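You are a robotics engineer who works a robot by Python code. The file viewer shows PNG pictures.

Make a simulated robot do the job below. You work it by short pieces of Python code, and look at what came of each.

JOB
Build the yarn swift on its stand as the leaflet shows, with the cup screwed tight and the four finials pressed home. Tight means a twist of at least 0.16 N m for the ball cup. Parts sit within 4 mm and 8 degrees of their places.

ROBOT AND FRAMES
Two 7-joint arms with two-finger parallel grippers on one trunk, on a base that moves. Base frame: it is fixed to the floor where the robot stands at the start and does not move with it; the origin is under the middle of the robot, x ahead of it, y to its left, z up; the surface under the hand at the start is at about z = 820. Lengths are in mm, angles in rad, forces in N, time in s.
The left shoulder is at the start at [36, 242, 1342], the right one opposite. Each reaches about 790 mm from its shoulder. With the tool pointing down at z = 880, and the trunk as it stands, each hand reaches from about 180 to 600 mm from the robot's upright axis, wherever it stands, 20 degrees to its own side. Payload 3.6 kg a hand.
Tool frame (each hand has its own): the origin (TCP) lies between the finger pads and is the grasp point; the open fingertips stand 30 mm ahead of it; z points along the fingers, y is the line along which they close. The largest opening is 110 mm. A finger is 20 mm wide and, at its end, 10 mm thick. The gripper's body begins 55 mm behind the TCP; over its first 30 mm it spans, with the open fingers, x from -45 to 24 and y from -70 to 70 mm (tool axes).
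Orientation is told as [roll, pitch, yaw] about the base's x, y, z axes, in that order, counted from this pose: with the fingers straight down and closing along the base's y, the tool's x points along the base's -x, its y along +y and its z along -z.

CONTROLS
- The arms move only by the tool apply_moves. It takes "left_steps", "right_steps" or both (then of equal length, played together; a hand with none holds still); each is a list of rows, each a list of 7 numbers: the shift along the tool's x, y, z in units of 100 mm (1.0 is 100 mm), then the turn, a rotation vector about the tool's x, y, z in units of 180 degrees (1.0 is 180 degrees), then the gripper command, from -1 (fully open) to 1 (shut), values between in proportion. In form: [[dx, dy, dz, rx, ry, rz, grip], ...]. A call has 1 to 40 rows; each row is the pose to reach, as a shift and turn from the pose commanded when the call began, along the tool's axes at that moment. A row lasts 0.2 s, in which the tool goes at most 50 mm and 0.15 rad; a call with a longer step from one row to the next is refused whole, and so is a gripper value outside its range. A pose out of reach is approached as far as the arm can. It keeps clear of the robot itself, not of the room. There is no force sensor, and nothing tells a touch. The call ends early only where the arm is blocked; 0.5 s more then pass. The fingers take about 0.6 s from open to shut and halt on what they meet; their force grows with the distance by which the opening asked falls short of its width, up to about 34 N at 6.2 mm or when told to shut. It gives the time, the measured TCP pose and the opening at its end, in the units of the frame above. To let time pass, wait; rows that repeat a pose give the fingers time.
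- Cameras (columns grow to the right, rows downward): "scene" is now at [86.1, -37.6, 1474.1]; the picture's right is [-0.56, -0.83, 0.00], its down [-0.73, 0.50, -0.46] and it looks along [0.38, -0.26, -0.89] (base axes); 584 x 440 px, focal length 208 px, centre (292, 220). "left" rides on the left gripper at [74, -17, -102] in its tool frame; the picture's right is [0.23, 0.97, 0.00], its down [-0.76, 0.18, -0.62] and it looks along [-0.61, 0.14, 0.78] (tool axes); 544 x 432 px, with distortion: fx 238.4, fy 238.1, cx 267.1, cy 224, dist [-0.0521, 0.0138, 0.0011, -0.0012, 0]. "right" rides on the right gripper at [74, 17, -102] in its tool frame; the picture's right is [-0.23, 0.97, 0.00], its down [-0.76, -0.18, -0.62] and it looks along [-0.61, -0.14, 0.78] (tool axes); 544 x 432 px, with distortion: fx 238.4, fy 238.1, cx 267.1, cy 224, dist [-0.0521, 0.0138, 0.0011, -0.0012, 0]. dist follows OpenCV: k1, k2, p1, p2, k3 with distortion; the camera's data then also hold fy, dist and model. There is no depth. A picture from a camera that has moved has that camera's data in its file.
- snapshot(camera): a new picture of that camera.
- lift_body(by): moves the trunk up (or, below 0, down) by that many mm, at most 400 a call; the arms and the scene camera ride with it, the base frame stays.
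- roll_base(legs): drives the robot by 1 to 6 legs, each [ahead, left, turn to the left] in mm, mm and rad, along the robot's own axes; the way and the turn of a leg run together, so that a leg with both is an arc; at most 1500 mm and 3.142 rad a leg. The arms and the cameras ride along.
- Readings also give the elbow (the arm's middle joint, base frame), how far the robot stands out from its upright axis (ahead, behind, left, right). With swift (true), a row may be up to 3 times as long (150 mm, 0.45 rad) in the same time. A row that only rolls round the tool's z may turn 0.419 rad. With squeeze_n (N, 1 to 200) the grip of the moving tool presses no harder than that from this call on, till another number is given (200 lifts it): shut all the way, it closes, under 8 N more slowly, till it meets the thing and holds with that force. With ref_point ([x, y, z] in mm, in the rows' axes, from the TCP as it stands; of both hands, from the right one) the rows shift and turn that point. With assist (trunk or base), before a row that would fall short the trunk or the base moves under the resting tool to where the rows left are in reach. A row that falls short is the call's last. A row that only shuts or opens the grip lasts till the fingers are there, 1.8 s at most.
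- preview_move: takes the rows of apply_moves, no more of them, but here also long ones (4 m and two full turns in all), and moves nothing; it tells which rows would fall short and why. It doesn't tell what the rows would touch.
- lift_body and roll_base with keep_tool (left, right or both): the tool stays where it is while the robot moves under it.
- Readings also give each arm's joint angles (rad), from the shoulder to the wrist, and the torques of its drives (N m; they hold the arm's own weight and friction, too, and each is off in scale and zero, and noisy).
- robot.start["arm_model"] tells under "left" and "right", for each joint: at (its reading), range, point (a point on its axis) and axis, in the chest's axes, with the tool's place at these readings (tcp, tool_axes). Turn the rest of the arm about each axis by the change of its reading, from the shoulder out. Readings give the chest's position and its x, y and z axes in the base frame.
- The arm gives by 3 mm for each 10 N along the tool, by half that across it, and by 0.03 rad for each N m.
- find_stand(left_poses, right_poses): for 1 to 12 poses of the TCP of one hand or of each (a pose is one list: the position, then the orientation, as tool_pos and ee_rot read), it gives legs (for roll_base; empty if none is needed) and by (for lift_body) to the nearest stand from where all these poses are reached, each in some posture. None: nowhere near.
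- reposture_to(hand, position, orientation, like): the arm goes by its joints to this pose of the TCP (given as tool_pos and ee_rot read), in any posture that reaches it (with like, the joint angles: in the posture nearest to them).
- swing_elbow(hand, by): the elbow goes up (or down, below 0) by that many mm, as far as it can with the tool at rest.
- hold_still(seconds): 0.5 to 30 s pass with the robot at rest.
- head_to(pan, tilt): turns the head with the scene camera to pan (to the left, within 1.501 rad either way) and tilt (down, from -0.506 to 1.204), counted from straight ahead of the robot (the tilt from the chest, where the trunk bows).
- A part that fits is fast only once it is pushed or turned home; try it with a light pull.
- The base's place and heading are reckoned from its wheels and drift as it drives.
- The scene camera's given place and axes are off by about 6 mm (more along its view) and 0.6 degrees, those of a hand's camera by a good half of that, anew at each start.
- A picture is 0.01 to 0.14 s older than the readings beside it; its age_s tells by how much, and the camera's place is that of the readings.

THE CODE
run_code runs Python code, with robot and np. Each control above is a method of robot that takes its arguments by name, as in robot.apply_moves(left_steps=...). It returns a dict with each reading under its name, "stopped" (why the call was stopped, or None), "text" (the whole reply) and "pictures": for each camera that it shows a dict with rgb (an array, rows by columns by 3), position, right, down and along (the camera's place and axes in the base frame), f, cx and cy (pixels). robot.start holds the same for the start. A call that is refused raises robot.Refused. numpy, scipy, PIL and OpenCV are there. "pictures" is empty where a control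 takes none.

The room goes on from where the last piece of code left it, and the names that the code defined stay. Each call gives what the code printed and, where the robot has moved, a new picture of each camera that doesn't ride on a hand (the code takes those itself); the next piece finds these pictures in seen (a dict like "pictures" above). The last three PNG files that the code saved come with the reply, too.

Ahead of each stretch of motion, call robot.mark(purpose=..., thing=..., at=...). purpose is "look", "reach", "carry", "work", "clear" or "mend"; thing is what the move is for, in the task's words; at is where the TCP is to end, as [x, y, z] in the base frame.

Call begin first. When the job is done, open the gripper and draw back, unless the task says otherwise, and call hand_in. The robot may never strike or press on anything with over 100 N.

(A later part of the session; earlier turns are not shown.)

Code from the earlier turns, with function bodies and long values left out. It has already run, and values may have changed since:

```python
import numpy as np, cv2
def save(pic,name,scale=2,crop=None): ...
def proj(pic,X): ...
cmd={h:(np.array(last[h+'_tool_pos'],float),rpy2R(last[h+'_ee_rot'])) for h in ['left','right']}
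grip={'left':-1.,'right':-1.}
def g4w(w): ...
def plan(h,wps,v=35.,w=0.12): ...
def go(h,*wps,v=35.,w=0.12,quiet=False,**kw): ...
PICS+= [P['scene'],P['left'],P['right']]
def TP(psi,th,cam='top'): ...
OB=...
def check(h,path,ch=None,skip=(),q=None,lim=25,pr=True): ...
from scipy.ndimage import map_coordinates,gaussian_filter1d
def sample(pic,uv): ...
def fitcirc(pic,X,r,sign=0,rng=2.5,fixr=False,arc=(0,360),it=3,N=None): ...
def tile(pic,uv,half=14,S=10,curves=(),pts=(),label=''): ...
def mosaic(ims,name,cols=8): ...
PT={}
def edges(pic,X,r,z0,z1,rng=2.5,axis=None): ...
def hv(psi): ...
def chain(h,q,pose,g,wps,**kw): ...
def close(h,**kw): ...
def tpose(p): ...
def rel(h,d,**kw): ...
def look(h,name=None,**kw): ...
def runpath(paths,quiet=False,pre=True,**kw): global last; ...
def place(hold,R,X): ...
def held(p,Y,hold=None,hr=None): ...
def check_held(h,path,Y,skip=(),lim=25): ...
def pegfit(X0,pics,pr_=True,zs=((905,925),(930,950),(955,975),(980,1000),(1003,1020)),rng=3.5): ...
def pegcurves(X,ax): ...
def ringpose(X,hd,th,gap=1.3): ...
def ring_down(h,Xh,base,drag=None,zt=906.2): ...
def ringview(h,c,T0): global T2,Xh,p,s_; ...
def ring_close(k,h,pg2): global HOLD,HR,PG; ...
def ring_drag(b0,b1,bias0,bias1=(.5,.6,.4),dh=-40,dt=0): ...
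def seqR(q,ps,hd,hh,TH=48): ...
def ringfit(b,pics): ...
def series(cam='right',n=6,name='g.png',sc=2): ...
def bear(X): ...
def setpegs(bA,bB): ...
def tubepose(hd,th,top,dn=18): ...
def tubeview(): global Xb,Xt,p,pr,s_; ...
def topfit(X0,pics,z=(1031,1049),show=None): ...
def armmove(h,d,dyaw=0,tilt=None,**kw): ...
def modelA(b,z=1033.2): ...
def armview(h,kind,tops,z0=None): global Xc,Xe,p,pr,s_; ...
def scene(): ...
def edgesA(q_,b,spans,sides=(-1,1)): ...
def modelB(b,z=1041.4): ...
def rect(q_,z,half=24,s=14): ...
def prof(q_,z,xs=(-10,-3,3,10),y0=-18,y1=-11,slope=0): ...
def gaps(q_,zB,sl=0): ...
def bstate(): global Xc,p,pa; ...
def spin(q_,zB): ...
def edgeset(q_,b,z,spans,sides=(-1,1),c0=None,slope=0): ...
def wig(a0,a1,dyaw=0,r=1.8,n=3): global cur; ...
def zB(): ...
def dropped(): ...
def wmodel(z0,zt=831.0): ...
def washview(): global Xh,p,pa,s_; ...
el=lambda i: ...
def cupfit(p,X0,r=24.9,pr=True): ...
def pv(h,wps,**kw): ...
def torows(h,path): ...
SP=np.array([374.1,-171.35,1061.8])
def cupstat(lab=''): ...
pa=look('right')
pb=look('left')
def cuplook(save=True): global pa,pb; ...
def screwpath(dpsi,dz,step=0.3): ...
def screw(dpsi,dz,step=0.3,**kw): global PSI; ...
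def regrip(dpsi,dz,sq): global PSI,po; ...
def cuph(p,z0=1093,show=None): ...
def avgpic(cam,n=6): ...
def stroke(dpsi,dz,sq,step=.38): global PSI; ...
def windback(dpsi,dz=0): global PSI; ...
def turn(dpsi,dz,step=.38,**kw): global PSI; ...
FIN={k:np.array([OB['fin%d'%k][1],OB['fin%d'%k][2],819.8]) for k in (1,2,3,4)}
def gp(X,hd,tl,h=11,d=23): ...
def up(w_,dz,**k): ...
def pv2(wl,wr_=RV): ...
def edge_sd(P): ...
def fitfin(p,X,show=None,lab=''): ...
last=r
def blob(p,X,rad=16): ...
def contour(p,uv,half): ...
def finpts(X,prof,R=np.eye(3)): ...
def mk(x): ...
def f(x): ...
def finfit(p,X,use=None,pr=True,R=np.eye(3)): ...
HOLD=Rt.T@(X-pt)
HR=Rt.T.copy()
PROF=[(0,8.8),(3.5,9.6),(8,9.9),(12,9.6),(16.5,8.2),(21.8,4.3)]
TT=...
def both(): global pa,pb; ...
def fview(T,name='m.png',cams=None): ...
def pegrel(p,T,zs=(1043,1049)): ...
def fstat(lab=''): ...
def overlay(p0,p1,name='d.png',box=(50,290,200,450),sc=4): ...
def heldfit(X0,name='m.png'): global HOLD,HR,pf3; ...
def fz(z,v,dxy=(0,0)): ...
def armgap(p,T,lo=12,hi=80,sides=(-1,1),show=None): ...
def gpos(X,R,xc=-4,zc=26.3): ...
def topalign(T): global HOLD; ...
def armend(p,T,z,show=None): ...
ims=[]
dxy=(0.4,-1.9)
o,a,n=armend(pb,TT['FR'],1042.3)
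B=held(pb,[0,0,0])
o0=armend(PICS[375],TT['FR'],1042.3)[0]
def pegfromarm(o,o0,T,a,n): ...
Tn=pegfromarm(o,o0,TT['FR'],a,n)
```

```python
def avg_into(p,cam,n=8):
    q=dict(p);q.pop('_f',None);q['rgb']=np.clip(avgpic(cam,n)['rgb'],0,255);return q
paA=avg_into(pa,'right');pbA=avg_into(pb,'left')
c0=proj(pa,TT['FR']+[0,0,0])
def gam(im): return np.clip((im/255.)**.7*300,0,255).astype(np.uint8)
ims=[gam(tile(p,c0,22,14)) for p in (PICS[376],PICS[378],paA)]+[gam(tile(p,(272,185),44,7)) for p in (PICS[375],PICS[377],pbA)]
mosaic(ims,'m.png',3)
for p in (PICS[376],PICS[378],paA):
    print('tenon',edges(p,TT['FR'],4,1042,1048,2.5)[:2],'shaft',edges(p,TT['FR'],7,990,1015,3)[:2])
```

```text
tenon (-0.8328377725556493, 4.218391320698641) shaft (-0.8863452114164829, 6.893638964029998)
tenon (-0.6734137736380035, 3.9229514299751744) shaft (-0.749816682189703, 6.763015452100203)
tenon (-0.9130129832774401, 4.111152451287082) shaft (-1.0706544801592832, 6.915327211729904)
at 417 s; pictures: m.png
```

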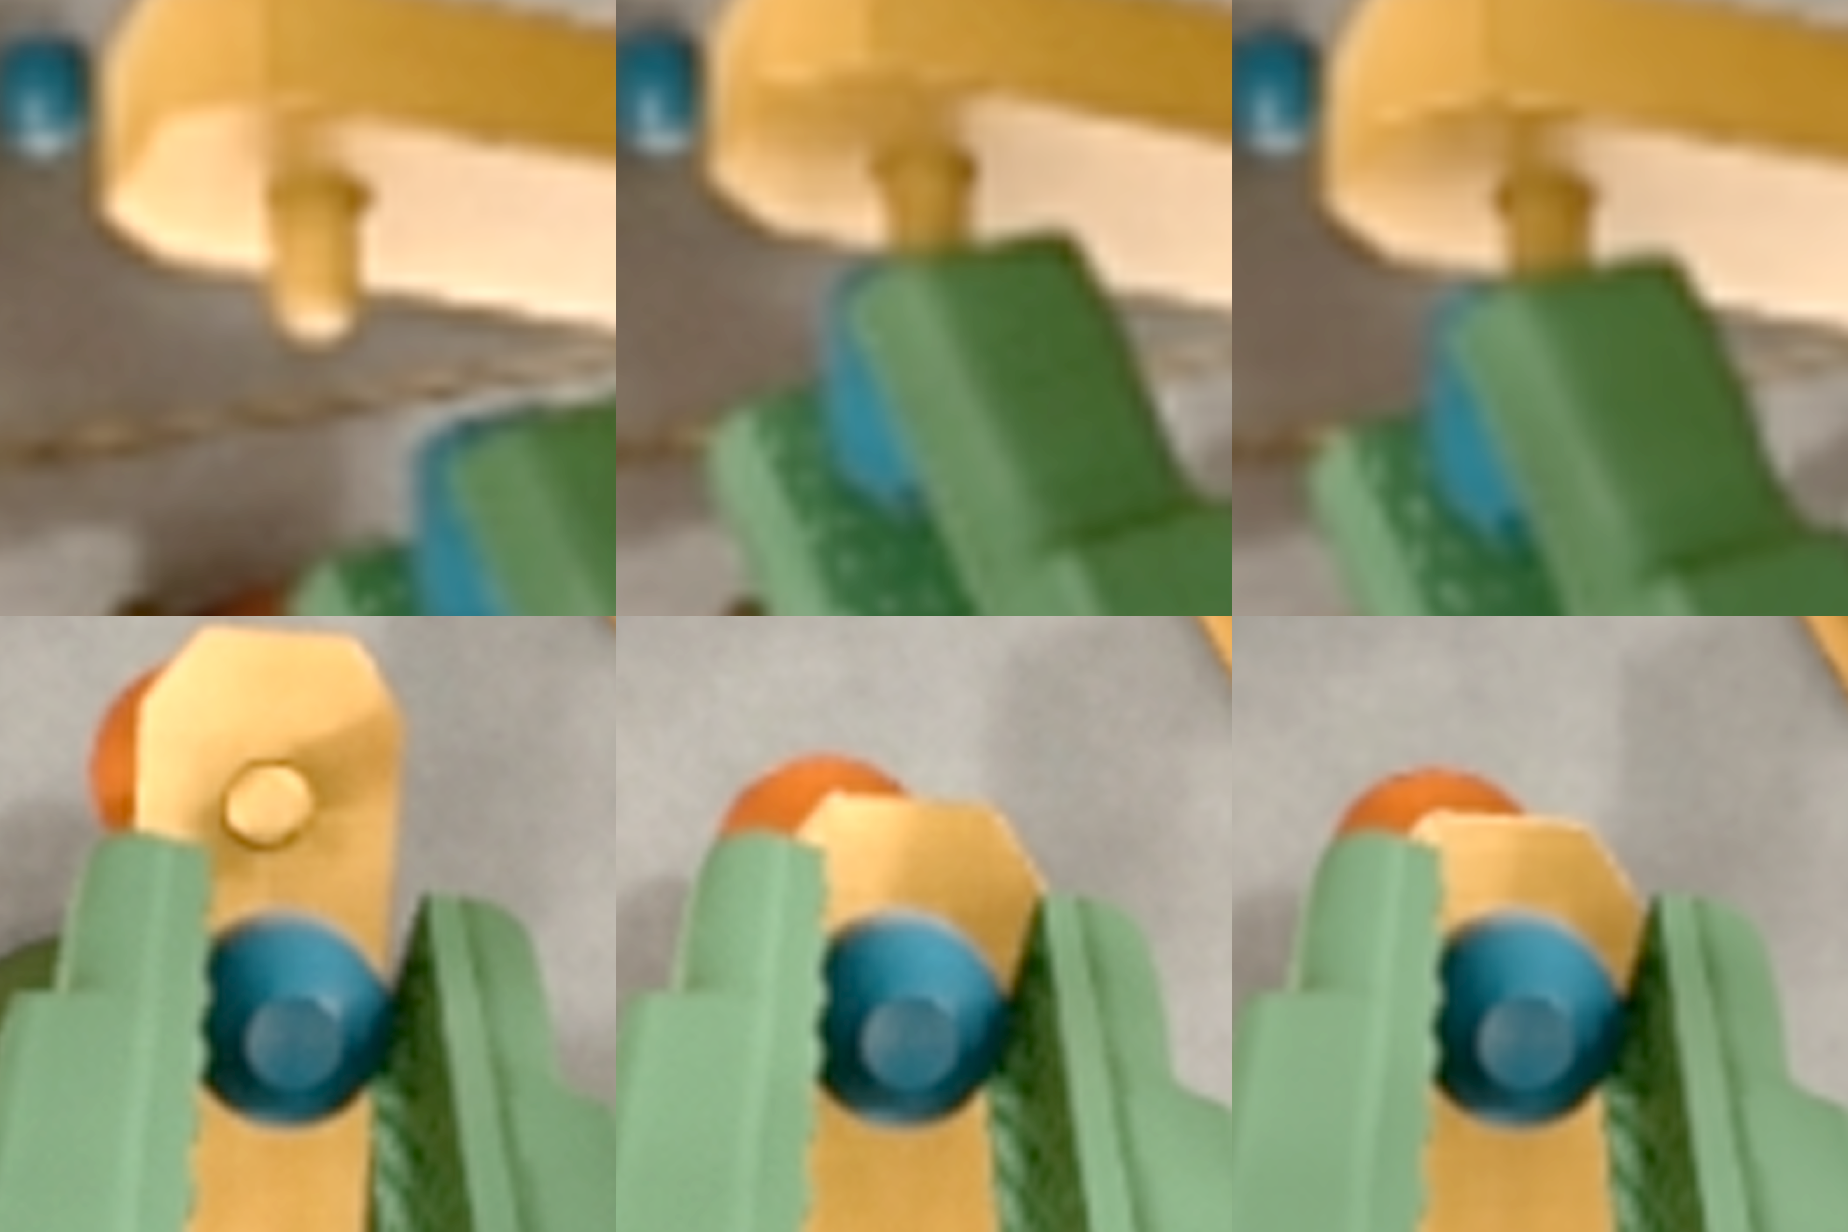

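```python
dxy=(0.0,0.5)
go('left',fz(1052.5,2,dxy),fz(1047.5,2,dxy),quiet=True);e=fstat('entered');both();Q=[(pa,pb)]
mosaic([gam(tile(p,c0,22,11)) for p in (PICS[376],PICS[380],pa)]+[gam(tile(pb,(272,185),44,5.5))],'m.png',4)
```

```text
entered bottom [ 460.83 -261.85 1049.34] cmd z 1047.5 err [-0.93  0.23  1.82] w 17.8 tq [15.91, -0.23, 7.28, 0.04, -0.44, 0.37, 0.05] t 418.8
pic 381
pic 382
at 419 s; pictures: scene, m.png
```

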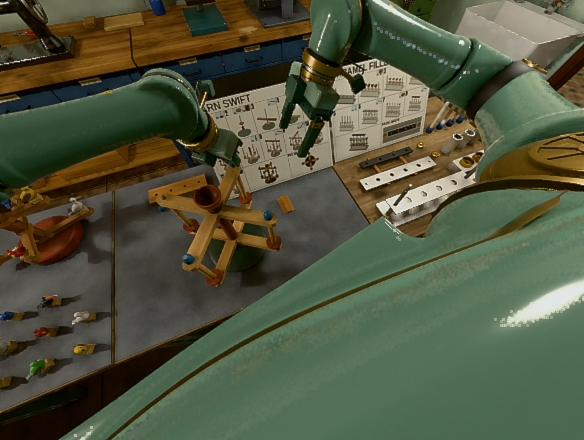

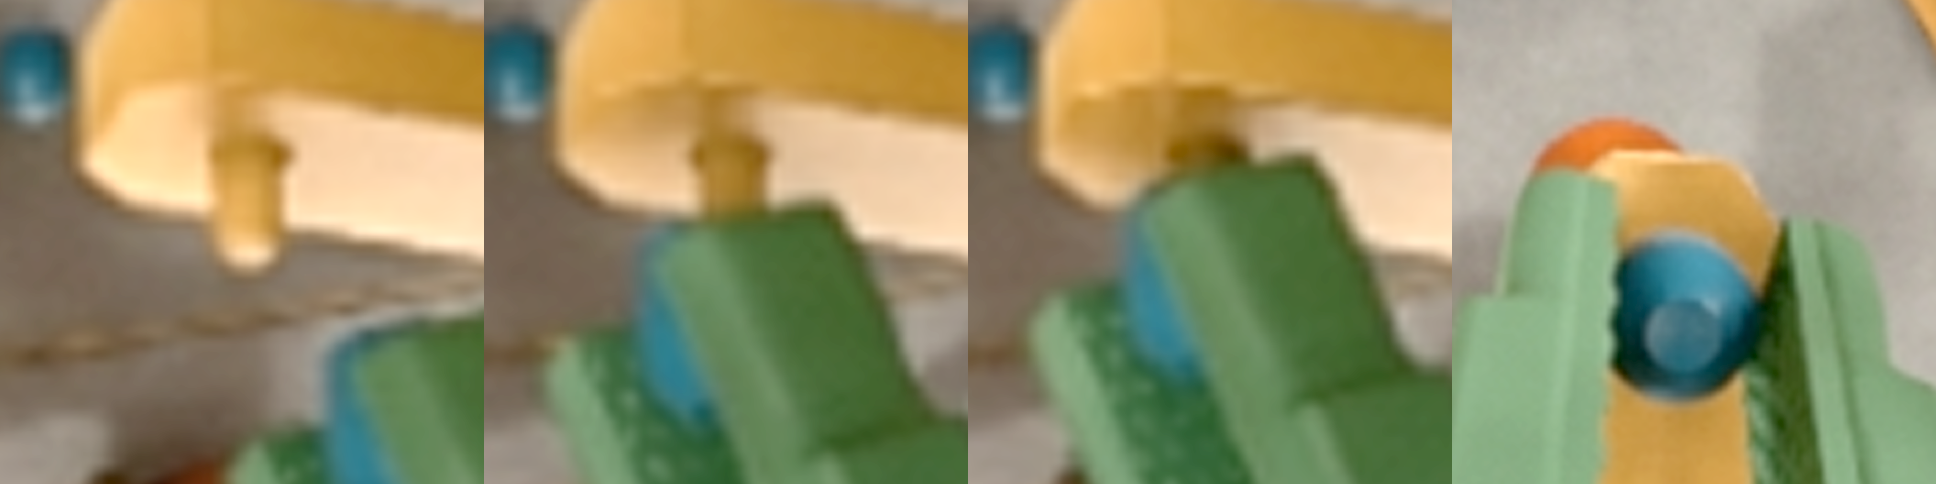

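```python
robot.mark(purpose='work',thing='third finial',at=[float(x) for x in cmd['left'][0]-[0,0,7]])
go('left',fz(1031,2.5),quiet=True);e=fstat('pressed');both();Q.append((pa,pb))
mosaic([gam(tile(a_,c0,26,9)) for a_,b_ in Q]+[gam(tile(b_,(272,185),44,5.3)) for a_,b_ in Q],'m.png',4);overlay(PICS[376],pa)
```

```text
pressed bottom [ 459.45 -262.53 1036.66] cmd z 1031.0 err [-2.43 -0.37  5.62] w 17.7 tq [10.02, -0.24, 3.19, 0.56, -0.23, 0.01, 0.02] t 420.4
pic 383
pic 384
at 420 s; pictures: scene, m.png, d.png
```

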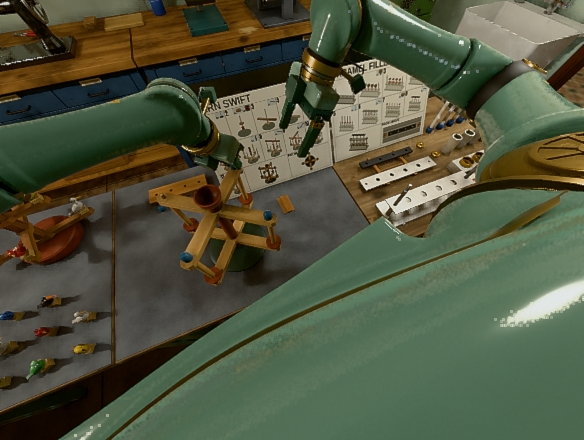

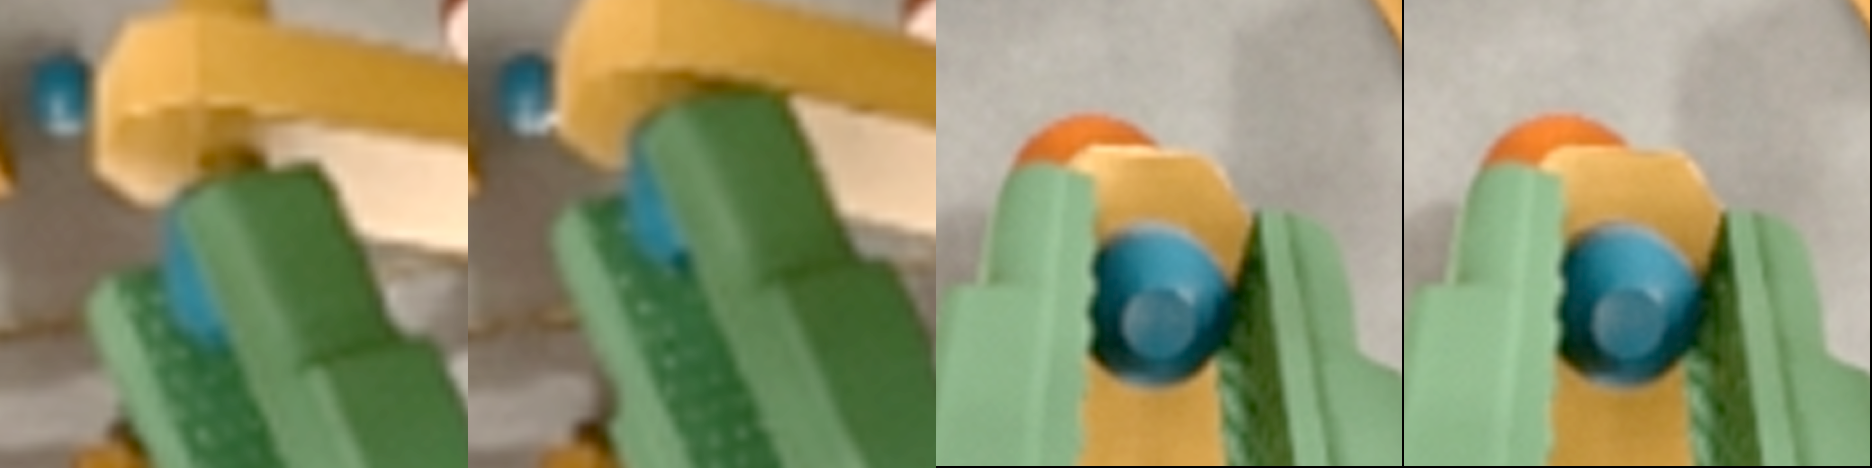

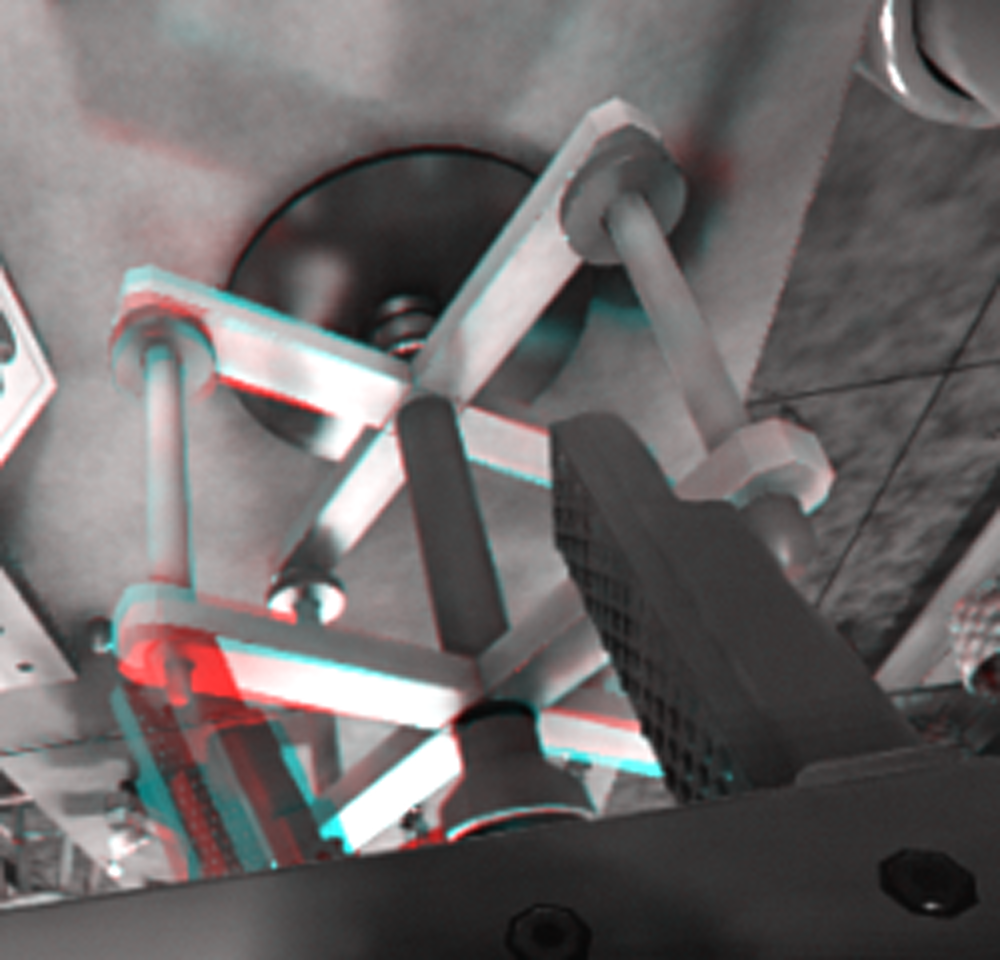

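```python
go('left',fz(1047.5,3.5),quiet=True);e=fstat('pulled');both();Q.append((pa,pb))
mosaic([gam(tile(a_,c0,26,9)) for a_,b_ in Q]+[gam(tile(b_,(272,185),44,5.3)) for a_,b_ in Q],'m.png',3)
```

```text
pulled bottom [ 458.98 -261.56 1048.12] cmd z 1047.5 err [-2.73  0.43  0.62] w 17.7 tq [16.22, -0.1, 8.13, -0.09, -0.87, 0.78, 0.03] t 421.8
pic 385
pic 386
at 422 s; pictures: scene, m.png
```

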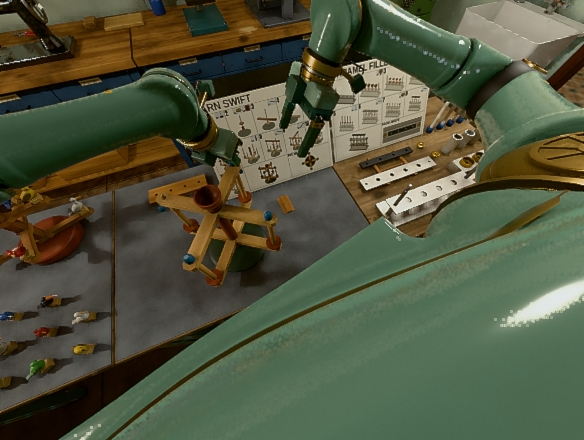

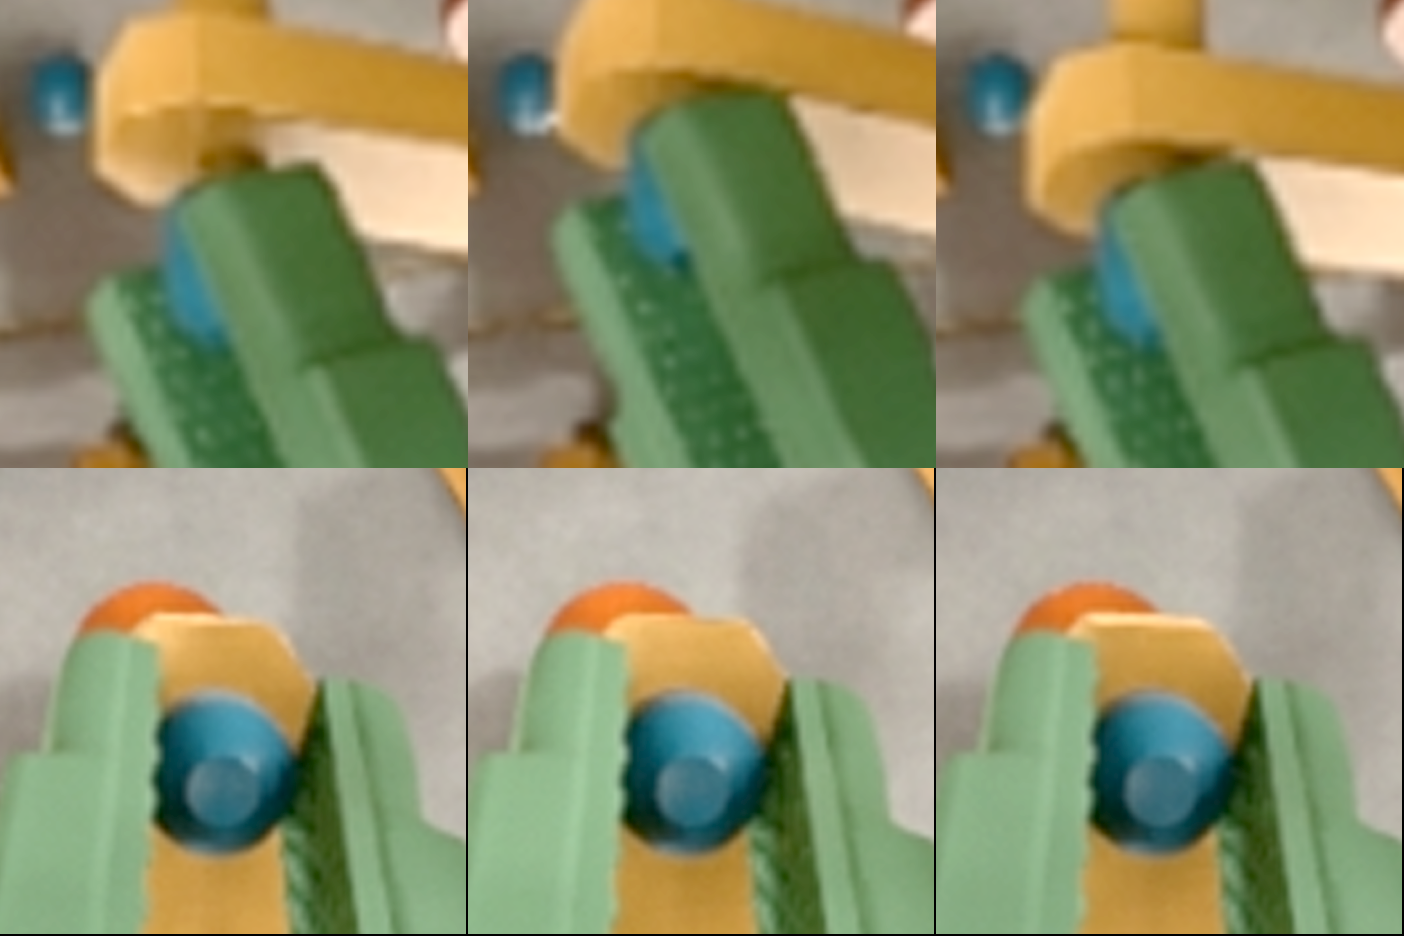

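```python
go('left',fz(1040.3,3),quiet=True);fstat('neutral')
robot.mark(purpose='clear',thing='third finial',at=[float(x) for x in cmd['left'][0]+[0,22,45]])
go('left',dict(w=32,gnow=True),rel('left',(-2,3,28),v=15),rel('left',(0,22,45)),quiet=True)
both();overlay(PICS[376],pa);Bf=np.r_[TT['FR'][:2],1042.5];OB['FFR']=('cyl',Bf[0],Bf[1],10,1042,1065)
mosaic([tile(p,proj(p,Bf+[0,0,8]),hf,240.01/hf,c)[:480,:480] for p,hf in ((pb,34),(pa,24)) for c in ([finpts(Bf,[PROF[0],PROF[-1]])],[])],'m.png',4)
print(FIN[2])
for hd,tl in ((-15,30),(-15,33),(-12,36),(-20,33)):
    Rg=TP(hd,tl);Pg=gpos(FIN[2],Rg,-4.5,26.5);print(hd,tl,np.round(Pg))
    w1=[dict(p=(490,-90,1125),R=TP(-38,27)),dict(p=(570,0,1050),R=TP(hd-8,tl)),dict(p=Pg+[-10,6,100],R=Rg,w=30),dict(p=Pg+[-3,1,28]),dict(p=Pg)]
    R1=TP(-35,tl);P1=gpos(np.r_[TT['FL'][:2],1036],R1,-4.5,26.5)
    w2=[dict(p=Pg+[-5,2,35]),dict(p=(560,5,1030)),dict(p=(475,-25,1108),R=R1),dict(p=P1+[-14,10,28]),dict(p=P1)]
    q,pose,g=chain('left',None,cmd['left'],grip['left'],w1,skip=('table','fin2'),lim=30)
    q,pose,g=chain('left',q,pose,g4w(20),w2,skip=('table','fin2'),lim=30)
    pv('left',w1+w2)
```

```text
neutral bottom [ 459.78 -261.76 1042.52] cmd z 1040.3 err [-1.93  0.23  2.22] w 17.7 tq [14.89, -0.23, 7.04, 0.03, -0.69, 0.58, 0.02] t 422.7
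pic 387
pic 388
[637.82327    -14.34513559 819.8       ]
-15 30 [629. -11. 853.]
  rows 18 ikerr 0.0 margin [1.22 0.44 0.77 0.35 1.08 1.61 0.25] min|j6| 0.64 qend [ 1.15  0.04 -1.7   0.39  1.54 -0.64 -2.75] elbow [ 294.   84. 1157.]
  clear: [(('fing', 'rack'), 15, 17)]
  rows 14 ikerr 0.0 margin [1.24 0.54 0.72 0.49 1.33 1.67 0.47] min|j6| 0.68 qend [ 1.65  0.56 -1.83  1.93  1.38 -1.15 -1.88] elbow [ 298.  244. 1305.]
  clear: [(('fing', 'UB'), -4, 13), (('fing', 'PFL'), 1, 13), (('fing', 'rack'), 20, 0)]
32 every row is in reach
-15 33 [628. -11. 852.]
  rows 18 ikerr 0.0 margin [1.22 0.51 0.77 0.49 1.08 1.61 0.42] min|j6| 0.57 qend [ 1.15  0.11 -1.75  0.53  1.4  -0.57 -2.58] elbow [ 295.  106. 1158.]
  clear: [(('fing', 'rack'), 15, 17)]
  rows 14 ikerr 0.0 margin [1.27 0.59 0.74 0.45 1.41 1.68 0.59] min|j6| 0.62 qend [ 1.62  0.59 -1.81  1.97  1.29 -1.14 -1.85] elbow [ 294.  252. 1295.]
  clear: [(('fing', 'UB'), -4, 13), (('fing', 'PFL'), 1, 13), (('fing', 'rack'), 20, 0)]
32 every row is in reach
-12 36 [626. -11. 852.]
  rows 18 ikerr 0.0 margin [1.22 0.54 0.75 0.59 1.08 1.61 0.71] min|j6| 0.54 qend [ 1.16  0.14 -1.81  0.62  1.19 -0.54 -2.3 ] elbow [ 294.  117. 1158.]
  clear: [(('fing', 'rack'), 15, 17)]
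  rows 14 ikerr 0.0 margin [1.3  0.61 0.74 0.42 1.49 1.69 0.83] min|j6| 0.6 qend [ 1.58  0.62 -1.79  2.    1.19 -1.13 -1.82] elbow [ 289.  259. 1286.]
  clear: [(('fing', 'UB'), -5, 13), (('fing', 'PFL'), 1, 13), (('fing', 'rack'), 21, 0), (('body', 'UB'), 28, 4)]
32 every row is in reach
-20 33 [628. -10. 852.]
  rows 18 ikerr 0.0 margin [1.22 0.51 0.8  0.47 1.08 1.61 0.19] min|j6| 0.56 qend [ 1.14  0.11 -1.7   0.5   1.51 -0.56 -2.81] elbow [ 293.  107. 1156.]
  clear: [(('fing', 'rack'), 14, 17)]
  rows 14 ikerr 0.0 margin [1.25 0.59 0.73 0.45 1.41 1.69 0.38] min|j6| 0.59 qend [ 1.63  0.59 -1.83  1.97  1.28 -1.13 -1.84] elbow [ 294.  251. 1298.]
  clear: [(('fing', 'UB'), -4, 13), (('fing', 'PFL'), 1, 13), (('fing', 'rack'), 19, 0)]
32 every row is in reach
at 424 s; pictures: scene, d.png, m.png
```

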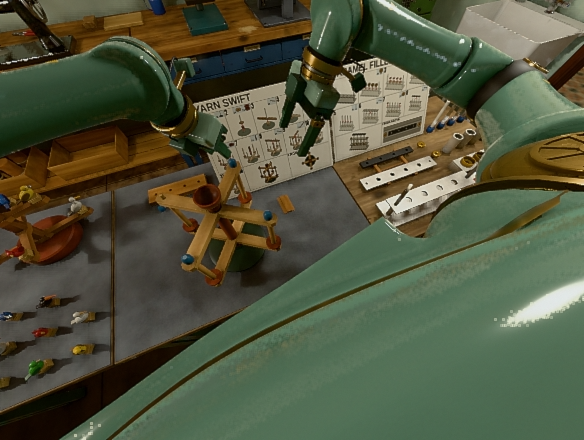

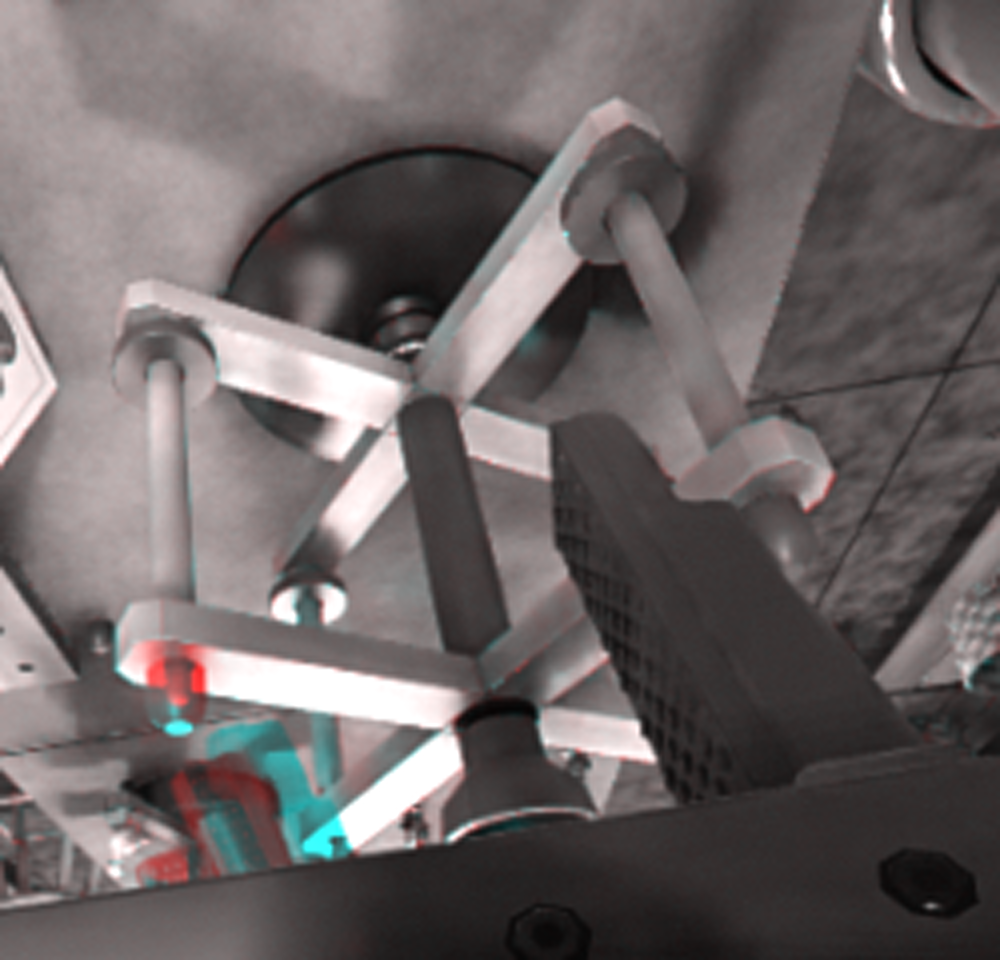

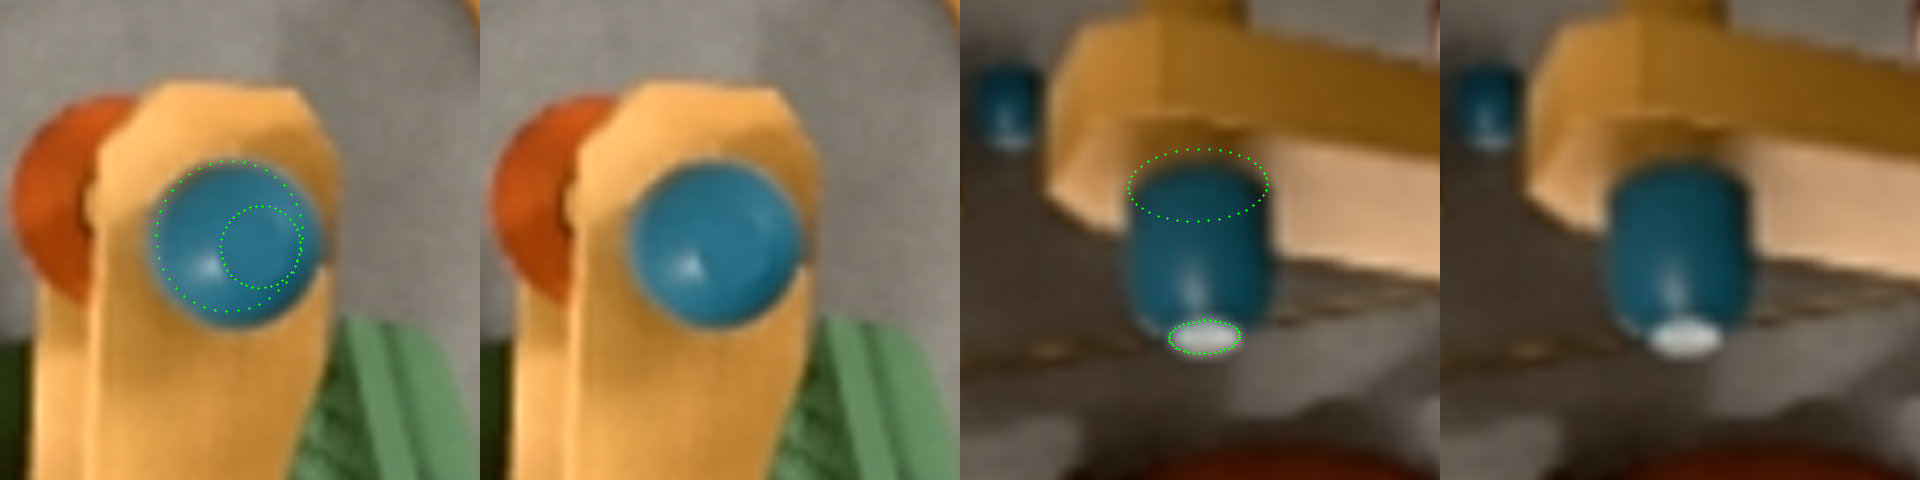

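```python
hd,tl=-14,33
Rg=TP(hd,tl);Pg=gpos(FIN[2],Rg,-4.5,26.5)
w1=[dict(p=(490,-90,1125),R=TP(-38,27)),dict(p=(570,0,1050),R=TP(hd-8,tl)),dict(p=Pg+[-10,6,100],R=Rg,w=30),dict(p=Pg+[-3,1,28],v=22)]
pl=plan('left',w1);check('left',pl,skip=('table','fin2'),lim=30)
robot.mark(purpose='reach',thing='fourth finial',at=[float(x) for x in Pg])
runpath({'left':pl});pf=look('left','l.png');X=finfit(pf,FIN[2])
mosaic([tile(pf,proj(pf,X+[0,0,10]),50,7,[finpts(X,PROF)])],'m.png')
```

```text
rows 18 ikerr 0.0 margin [1.22 0.59 0.77 0.73 1.08 1.61 0.68] min|j6| 0.66 qend [ 1.23  0.21 -1.8   0.77  1.28 -0.66 -2.32] elbow [ 302.  139. 1178.]
  clear: [(('fing', 'rack'), 28, 17)]
left pos [624.2 -10.4 882.6] rpy [ -0.4  33.1 165.5] w 30.7 err [-0.5 -0.5  2.1] [ 0.3  -0.2  -0.25] q [ 1.23  0.22 -1.78  0.8   1.25 -0.68 -2.3 ] elb [303.1, 146.1, 1179.3]
t 428.5 stopped None chest [-1.2, -139.2, 1305.2]
pic 389
located 389 0 d [0. 0. 0.] [0. 0. 0.] vs cmd [-0.49 -0.47  2.12] rms None
finial [638.05 -13.21 819.8 ] rms 0.69 tool [-22.49  -0.32  60.31]
at 428 s; pictures: scene, l.png, m.png
```

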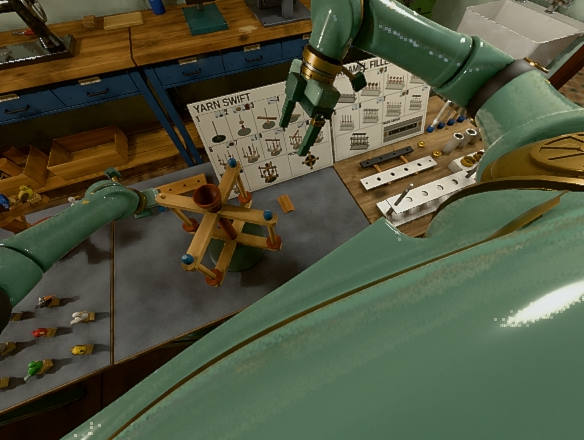

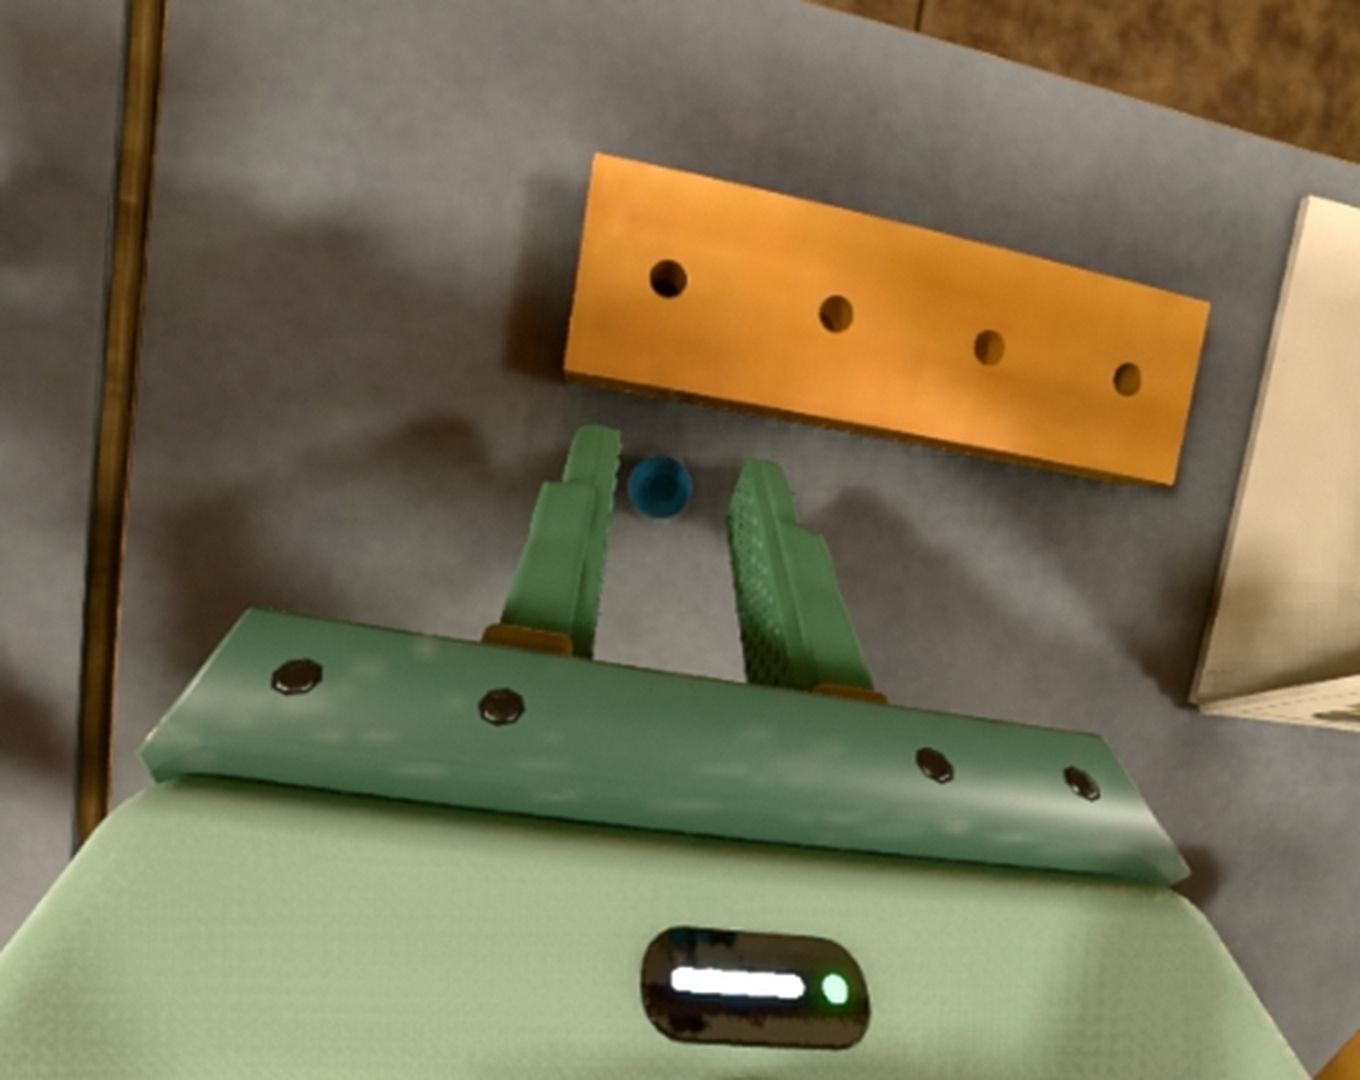

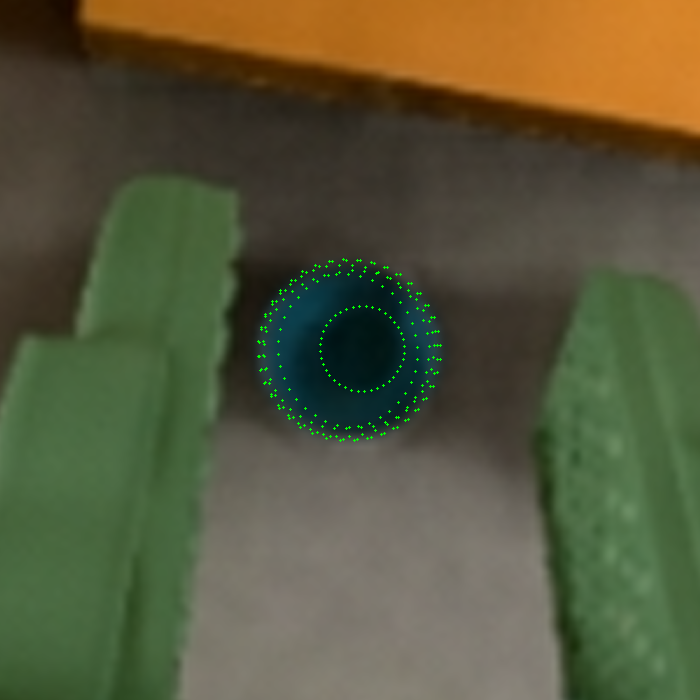

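```python
e_=tpose(pf)[0]-cmd['left'][0];e_[2]=1.7
go('left',dict(p=gpos(X,Rg,-4.5,26.5)-e_,w=27,v=15),quiet=True)
pf2=look('left');X=finfit(pf2,X);pt,Rt=tpose(pf2);c_=Rt.T@(X+[0,0,8]-pt);print('contact in tool',c_,'corner',(pt+Rt@[-10,0,30])[2]-819.8)
if abs(c_[1]-.86)<1.6 and abs(c_[0]+4.2)<1.8 and c_[2]<27.6:
    close('left',squeeze_n=32);X=heldfit(X);print(HOLD)
```

```text
pic 390
located 390 0 d [0. 0. 0.] [0. 0. 0.] vs cmd [-0.8  -1.27  3.92] rms None
finial [636.89 -14.33 819.8 ] rms 1.34 tool [-10.75   1.52  34.65]
contact in tool [-6.38135497  1.47335408 27.94494219] corner 4.310405712301076
at 430 s; pictures: scene
```

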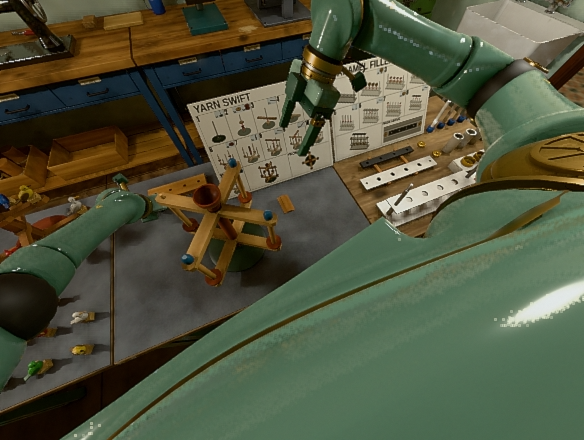

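```python
for p in (pf,pf2):
    Hs=[]
    for k in ('rk0','rk1','rk2','rk3'):
        Xh,rh,e=fitcirc(p,np.r_[PT[k][:2],839.8],4.6,sign=1,rng=3);Hs.append(Xh)
    Hs=np.array(Hs);sp=np.linalg.norm(Hs[3]-Hs[0]);h=p['position'][2]-839.8
    print(np.round(Hs[:,:2],1).tolist(),'span',round(sp,2),'camera is really higher by',round(h*(150/sp-1),2))
print(last['left_joint torques'],last['left_joint angles'])
mosaic([tile(pf2,proj(pf2,X+[0,0,10]),50,7,[finpts(X,PROF)])],'m.png')
```

```text
[[695.8, -18.0], [685.3, -66.7], [674.8, -115.5], [664.2, -164.4]] span 149.79 camera is really higher by 0.24
[[695.4, -18.8], [684.7, -68.0], [673.9, -117.4], [663.3, -166.7]] span 151.4 camera is really higher by -1.33
[17.69, -0.94, 3.11, 0.61, -0.49, 0.51, 0.07] [1.157, 0.117, -1.742, 0.559, 1.346, -0.593, -2.513]
at 430 s; pictures: m.png
```

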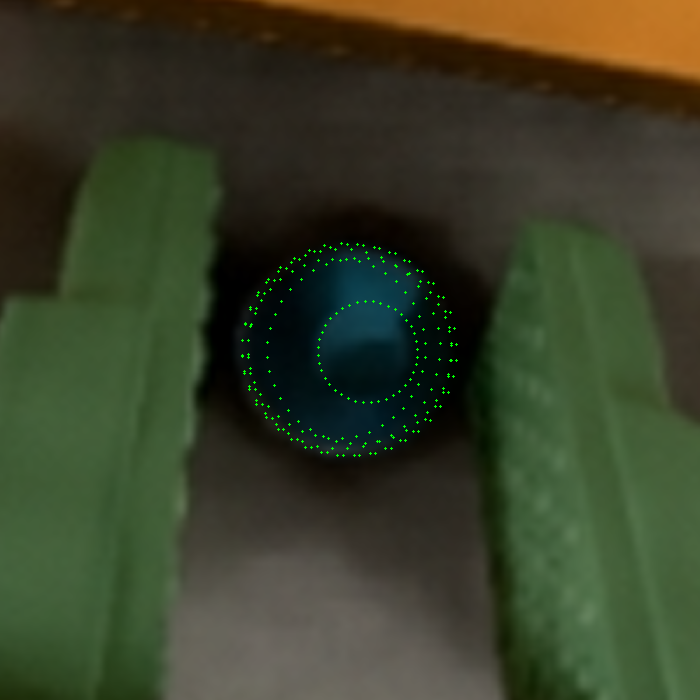

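```python
go('left',dict(p=cmd['left'][0]+[-.6,.1,-.8],g=1,gnow=True),dict(n=4),squeeze_n=32)
pf3=look('left')
Hs=np.array([fitcirc(pf3,np.r_[PT[k][:2],839.8],4.6,sign=1,rng=3)[0] for k in ('rk0','rk3')]);dz=(pf3['position'][2]-839.8)*(150/np.linalg.norm(Hs[1]-Hs[0])-1);print(dz)
X=heldfit(np.r_[X[:2],819.8-dz]);print(HOLD,'corner over bottom',(tpose(pf3)[0]+tpose(pf3)[1]@[-10,0,30])[2]-X[2])
```

```text
left pos [627.5 -10.2 854.6] rpy [ -0.4  33.1 165.5] w 18.1 err [-0.3 -1.   4.6] [ 0.3  -0.2  -0.31] q [ 1.16  0.12 -1.74  0.56  1.35 -0.59 -2.52] elb [297.2, 110.0, 1157.4]
t 431.3 stopped None chest [-1.1, -139.4, 1305.2]
pic 391
located 391 0 d [0. 0. 0.] [0. 0. 0.] vs cmd [-0.3  -0.97  4.62] rms None
-1.2721987316044117
pic 392
located 392 0 d [0. 0. 0.] [0. 0. 0.] vs cmd [-0.3  -0.97  4.62] rms None
finial [637.37 -13.93 821.07] rms 0.9 tool [-9.53  1.37 33.81]
[-9.52787162  1.3748592  33.80651312] corner over bottom 2.938206980696691
at 431 s; pictures: scene, m.png
```

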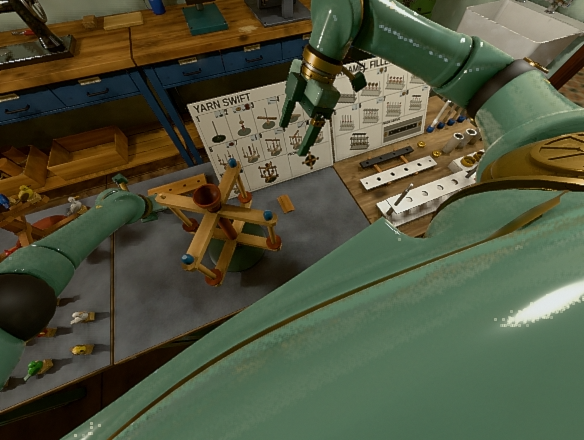

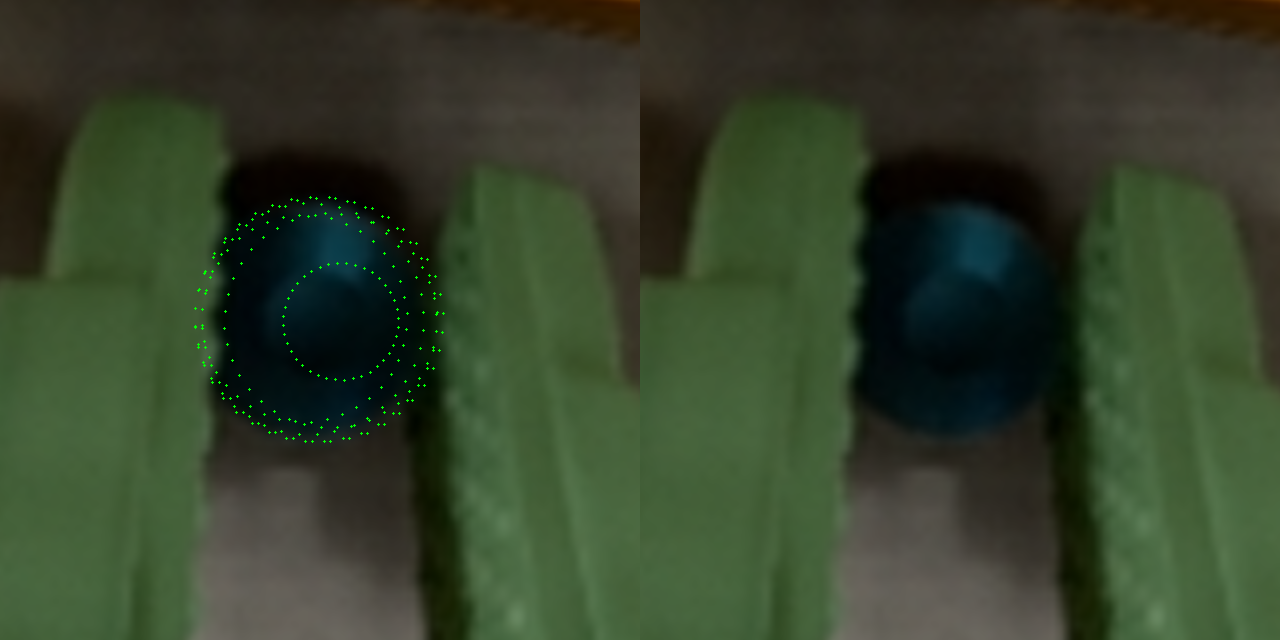

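```python
HOLD[1]=.9;OB.pop('fin2',None)
TT['FL'][:2]+=(-.3,.4)
R1=TP(-38,33);P1=place(HOLD,R1,TT['FL']-hv(-38)*16+[1,0,9]);P0=cmd['left'][0]
pl=plan('left',[dict(p=P0+[-5,2,35],v=25),dict(p=(560,5,1030),R=TP(-22,33)),dict(p=(478,-18,1104),R=TP(-34,33)),dict(p=P1+[-6,16,8],R=R1,v=25),dict(p=P1,v=8)])
YF=finpts(np.zeros(3),[(0,10),(20,8)])@HR.T+HOLD
check('left',pl,skip=('table',));check_held('left',pl,YF,skip=('table',))
robot.mark(purpose='carry',thing='fourth finial',at=[float(x) for x in place(HOLD,R1,TT['FL']-[0,0,11])])
runpath({'left':pl},quiet=True);fstat();both();PB0=pb;PA0=pa
Xt,B=topalign(TT['FL']);print('corr',Xt-B);save(pb,'l.png',2);fview(TT['FL'],'d.png')
```

```text
rows 17 ikerr 0.0 margin [1.29 0.59 0.78 0.43 1.41 1.69 0.62] min|j6| 0.64 qend [ 1.66  0.66 -1.77  2.04  1.38 -1.17 -1.93] elbow [ 284.  270. 1306.]
  clear: [(('fing', 'PFL'), 15, 16), (('fing', 'rack'), 20, 0), (('fing', 'UB'), 23, 16)]
  clear: [(('held', 'PFL'), 8, 16), (('held', 'UB'), 20, 16), (('held', 'rack'), 22, 0)]
 bottom [ 451.7   -75.2  1064.36] cmd z 1062.6 err [-1.03 -0.58  1.76] w 18.1 tq [13.16, 0.01, 7.19, 0.87, -0.75, 0.44, 0.08] t 435.1
pic 393
pic 394
hole [ 463.63  -85.7  1042.3 ] 4.22 0.16 tenon [ 463.99  -84.28 1050.  ] 3.64 0.21 finial along -0.4 0.3
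B [ 451.66  -75.17 1064.36] HOLD [-9.57  0.9  33.78]
corr [ 12.32348616  -9.11163244 -14.36450649]
at 435 s; pictures: scene, m.png, l.png, d.png
```

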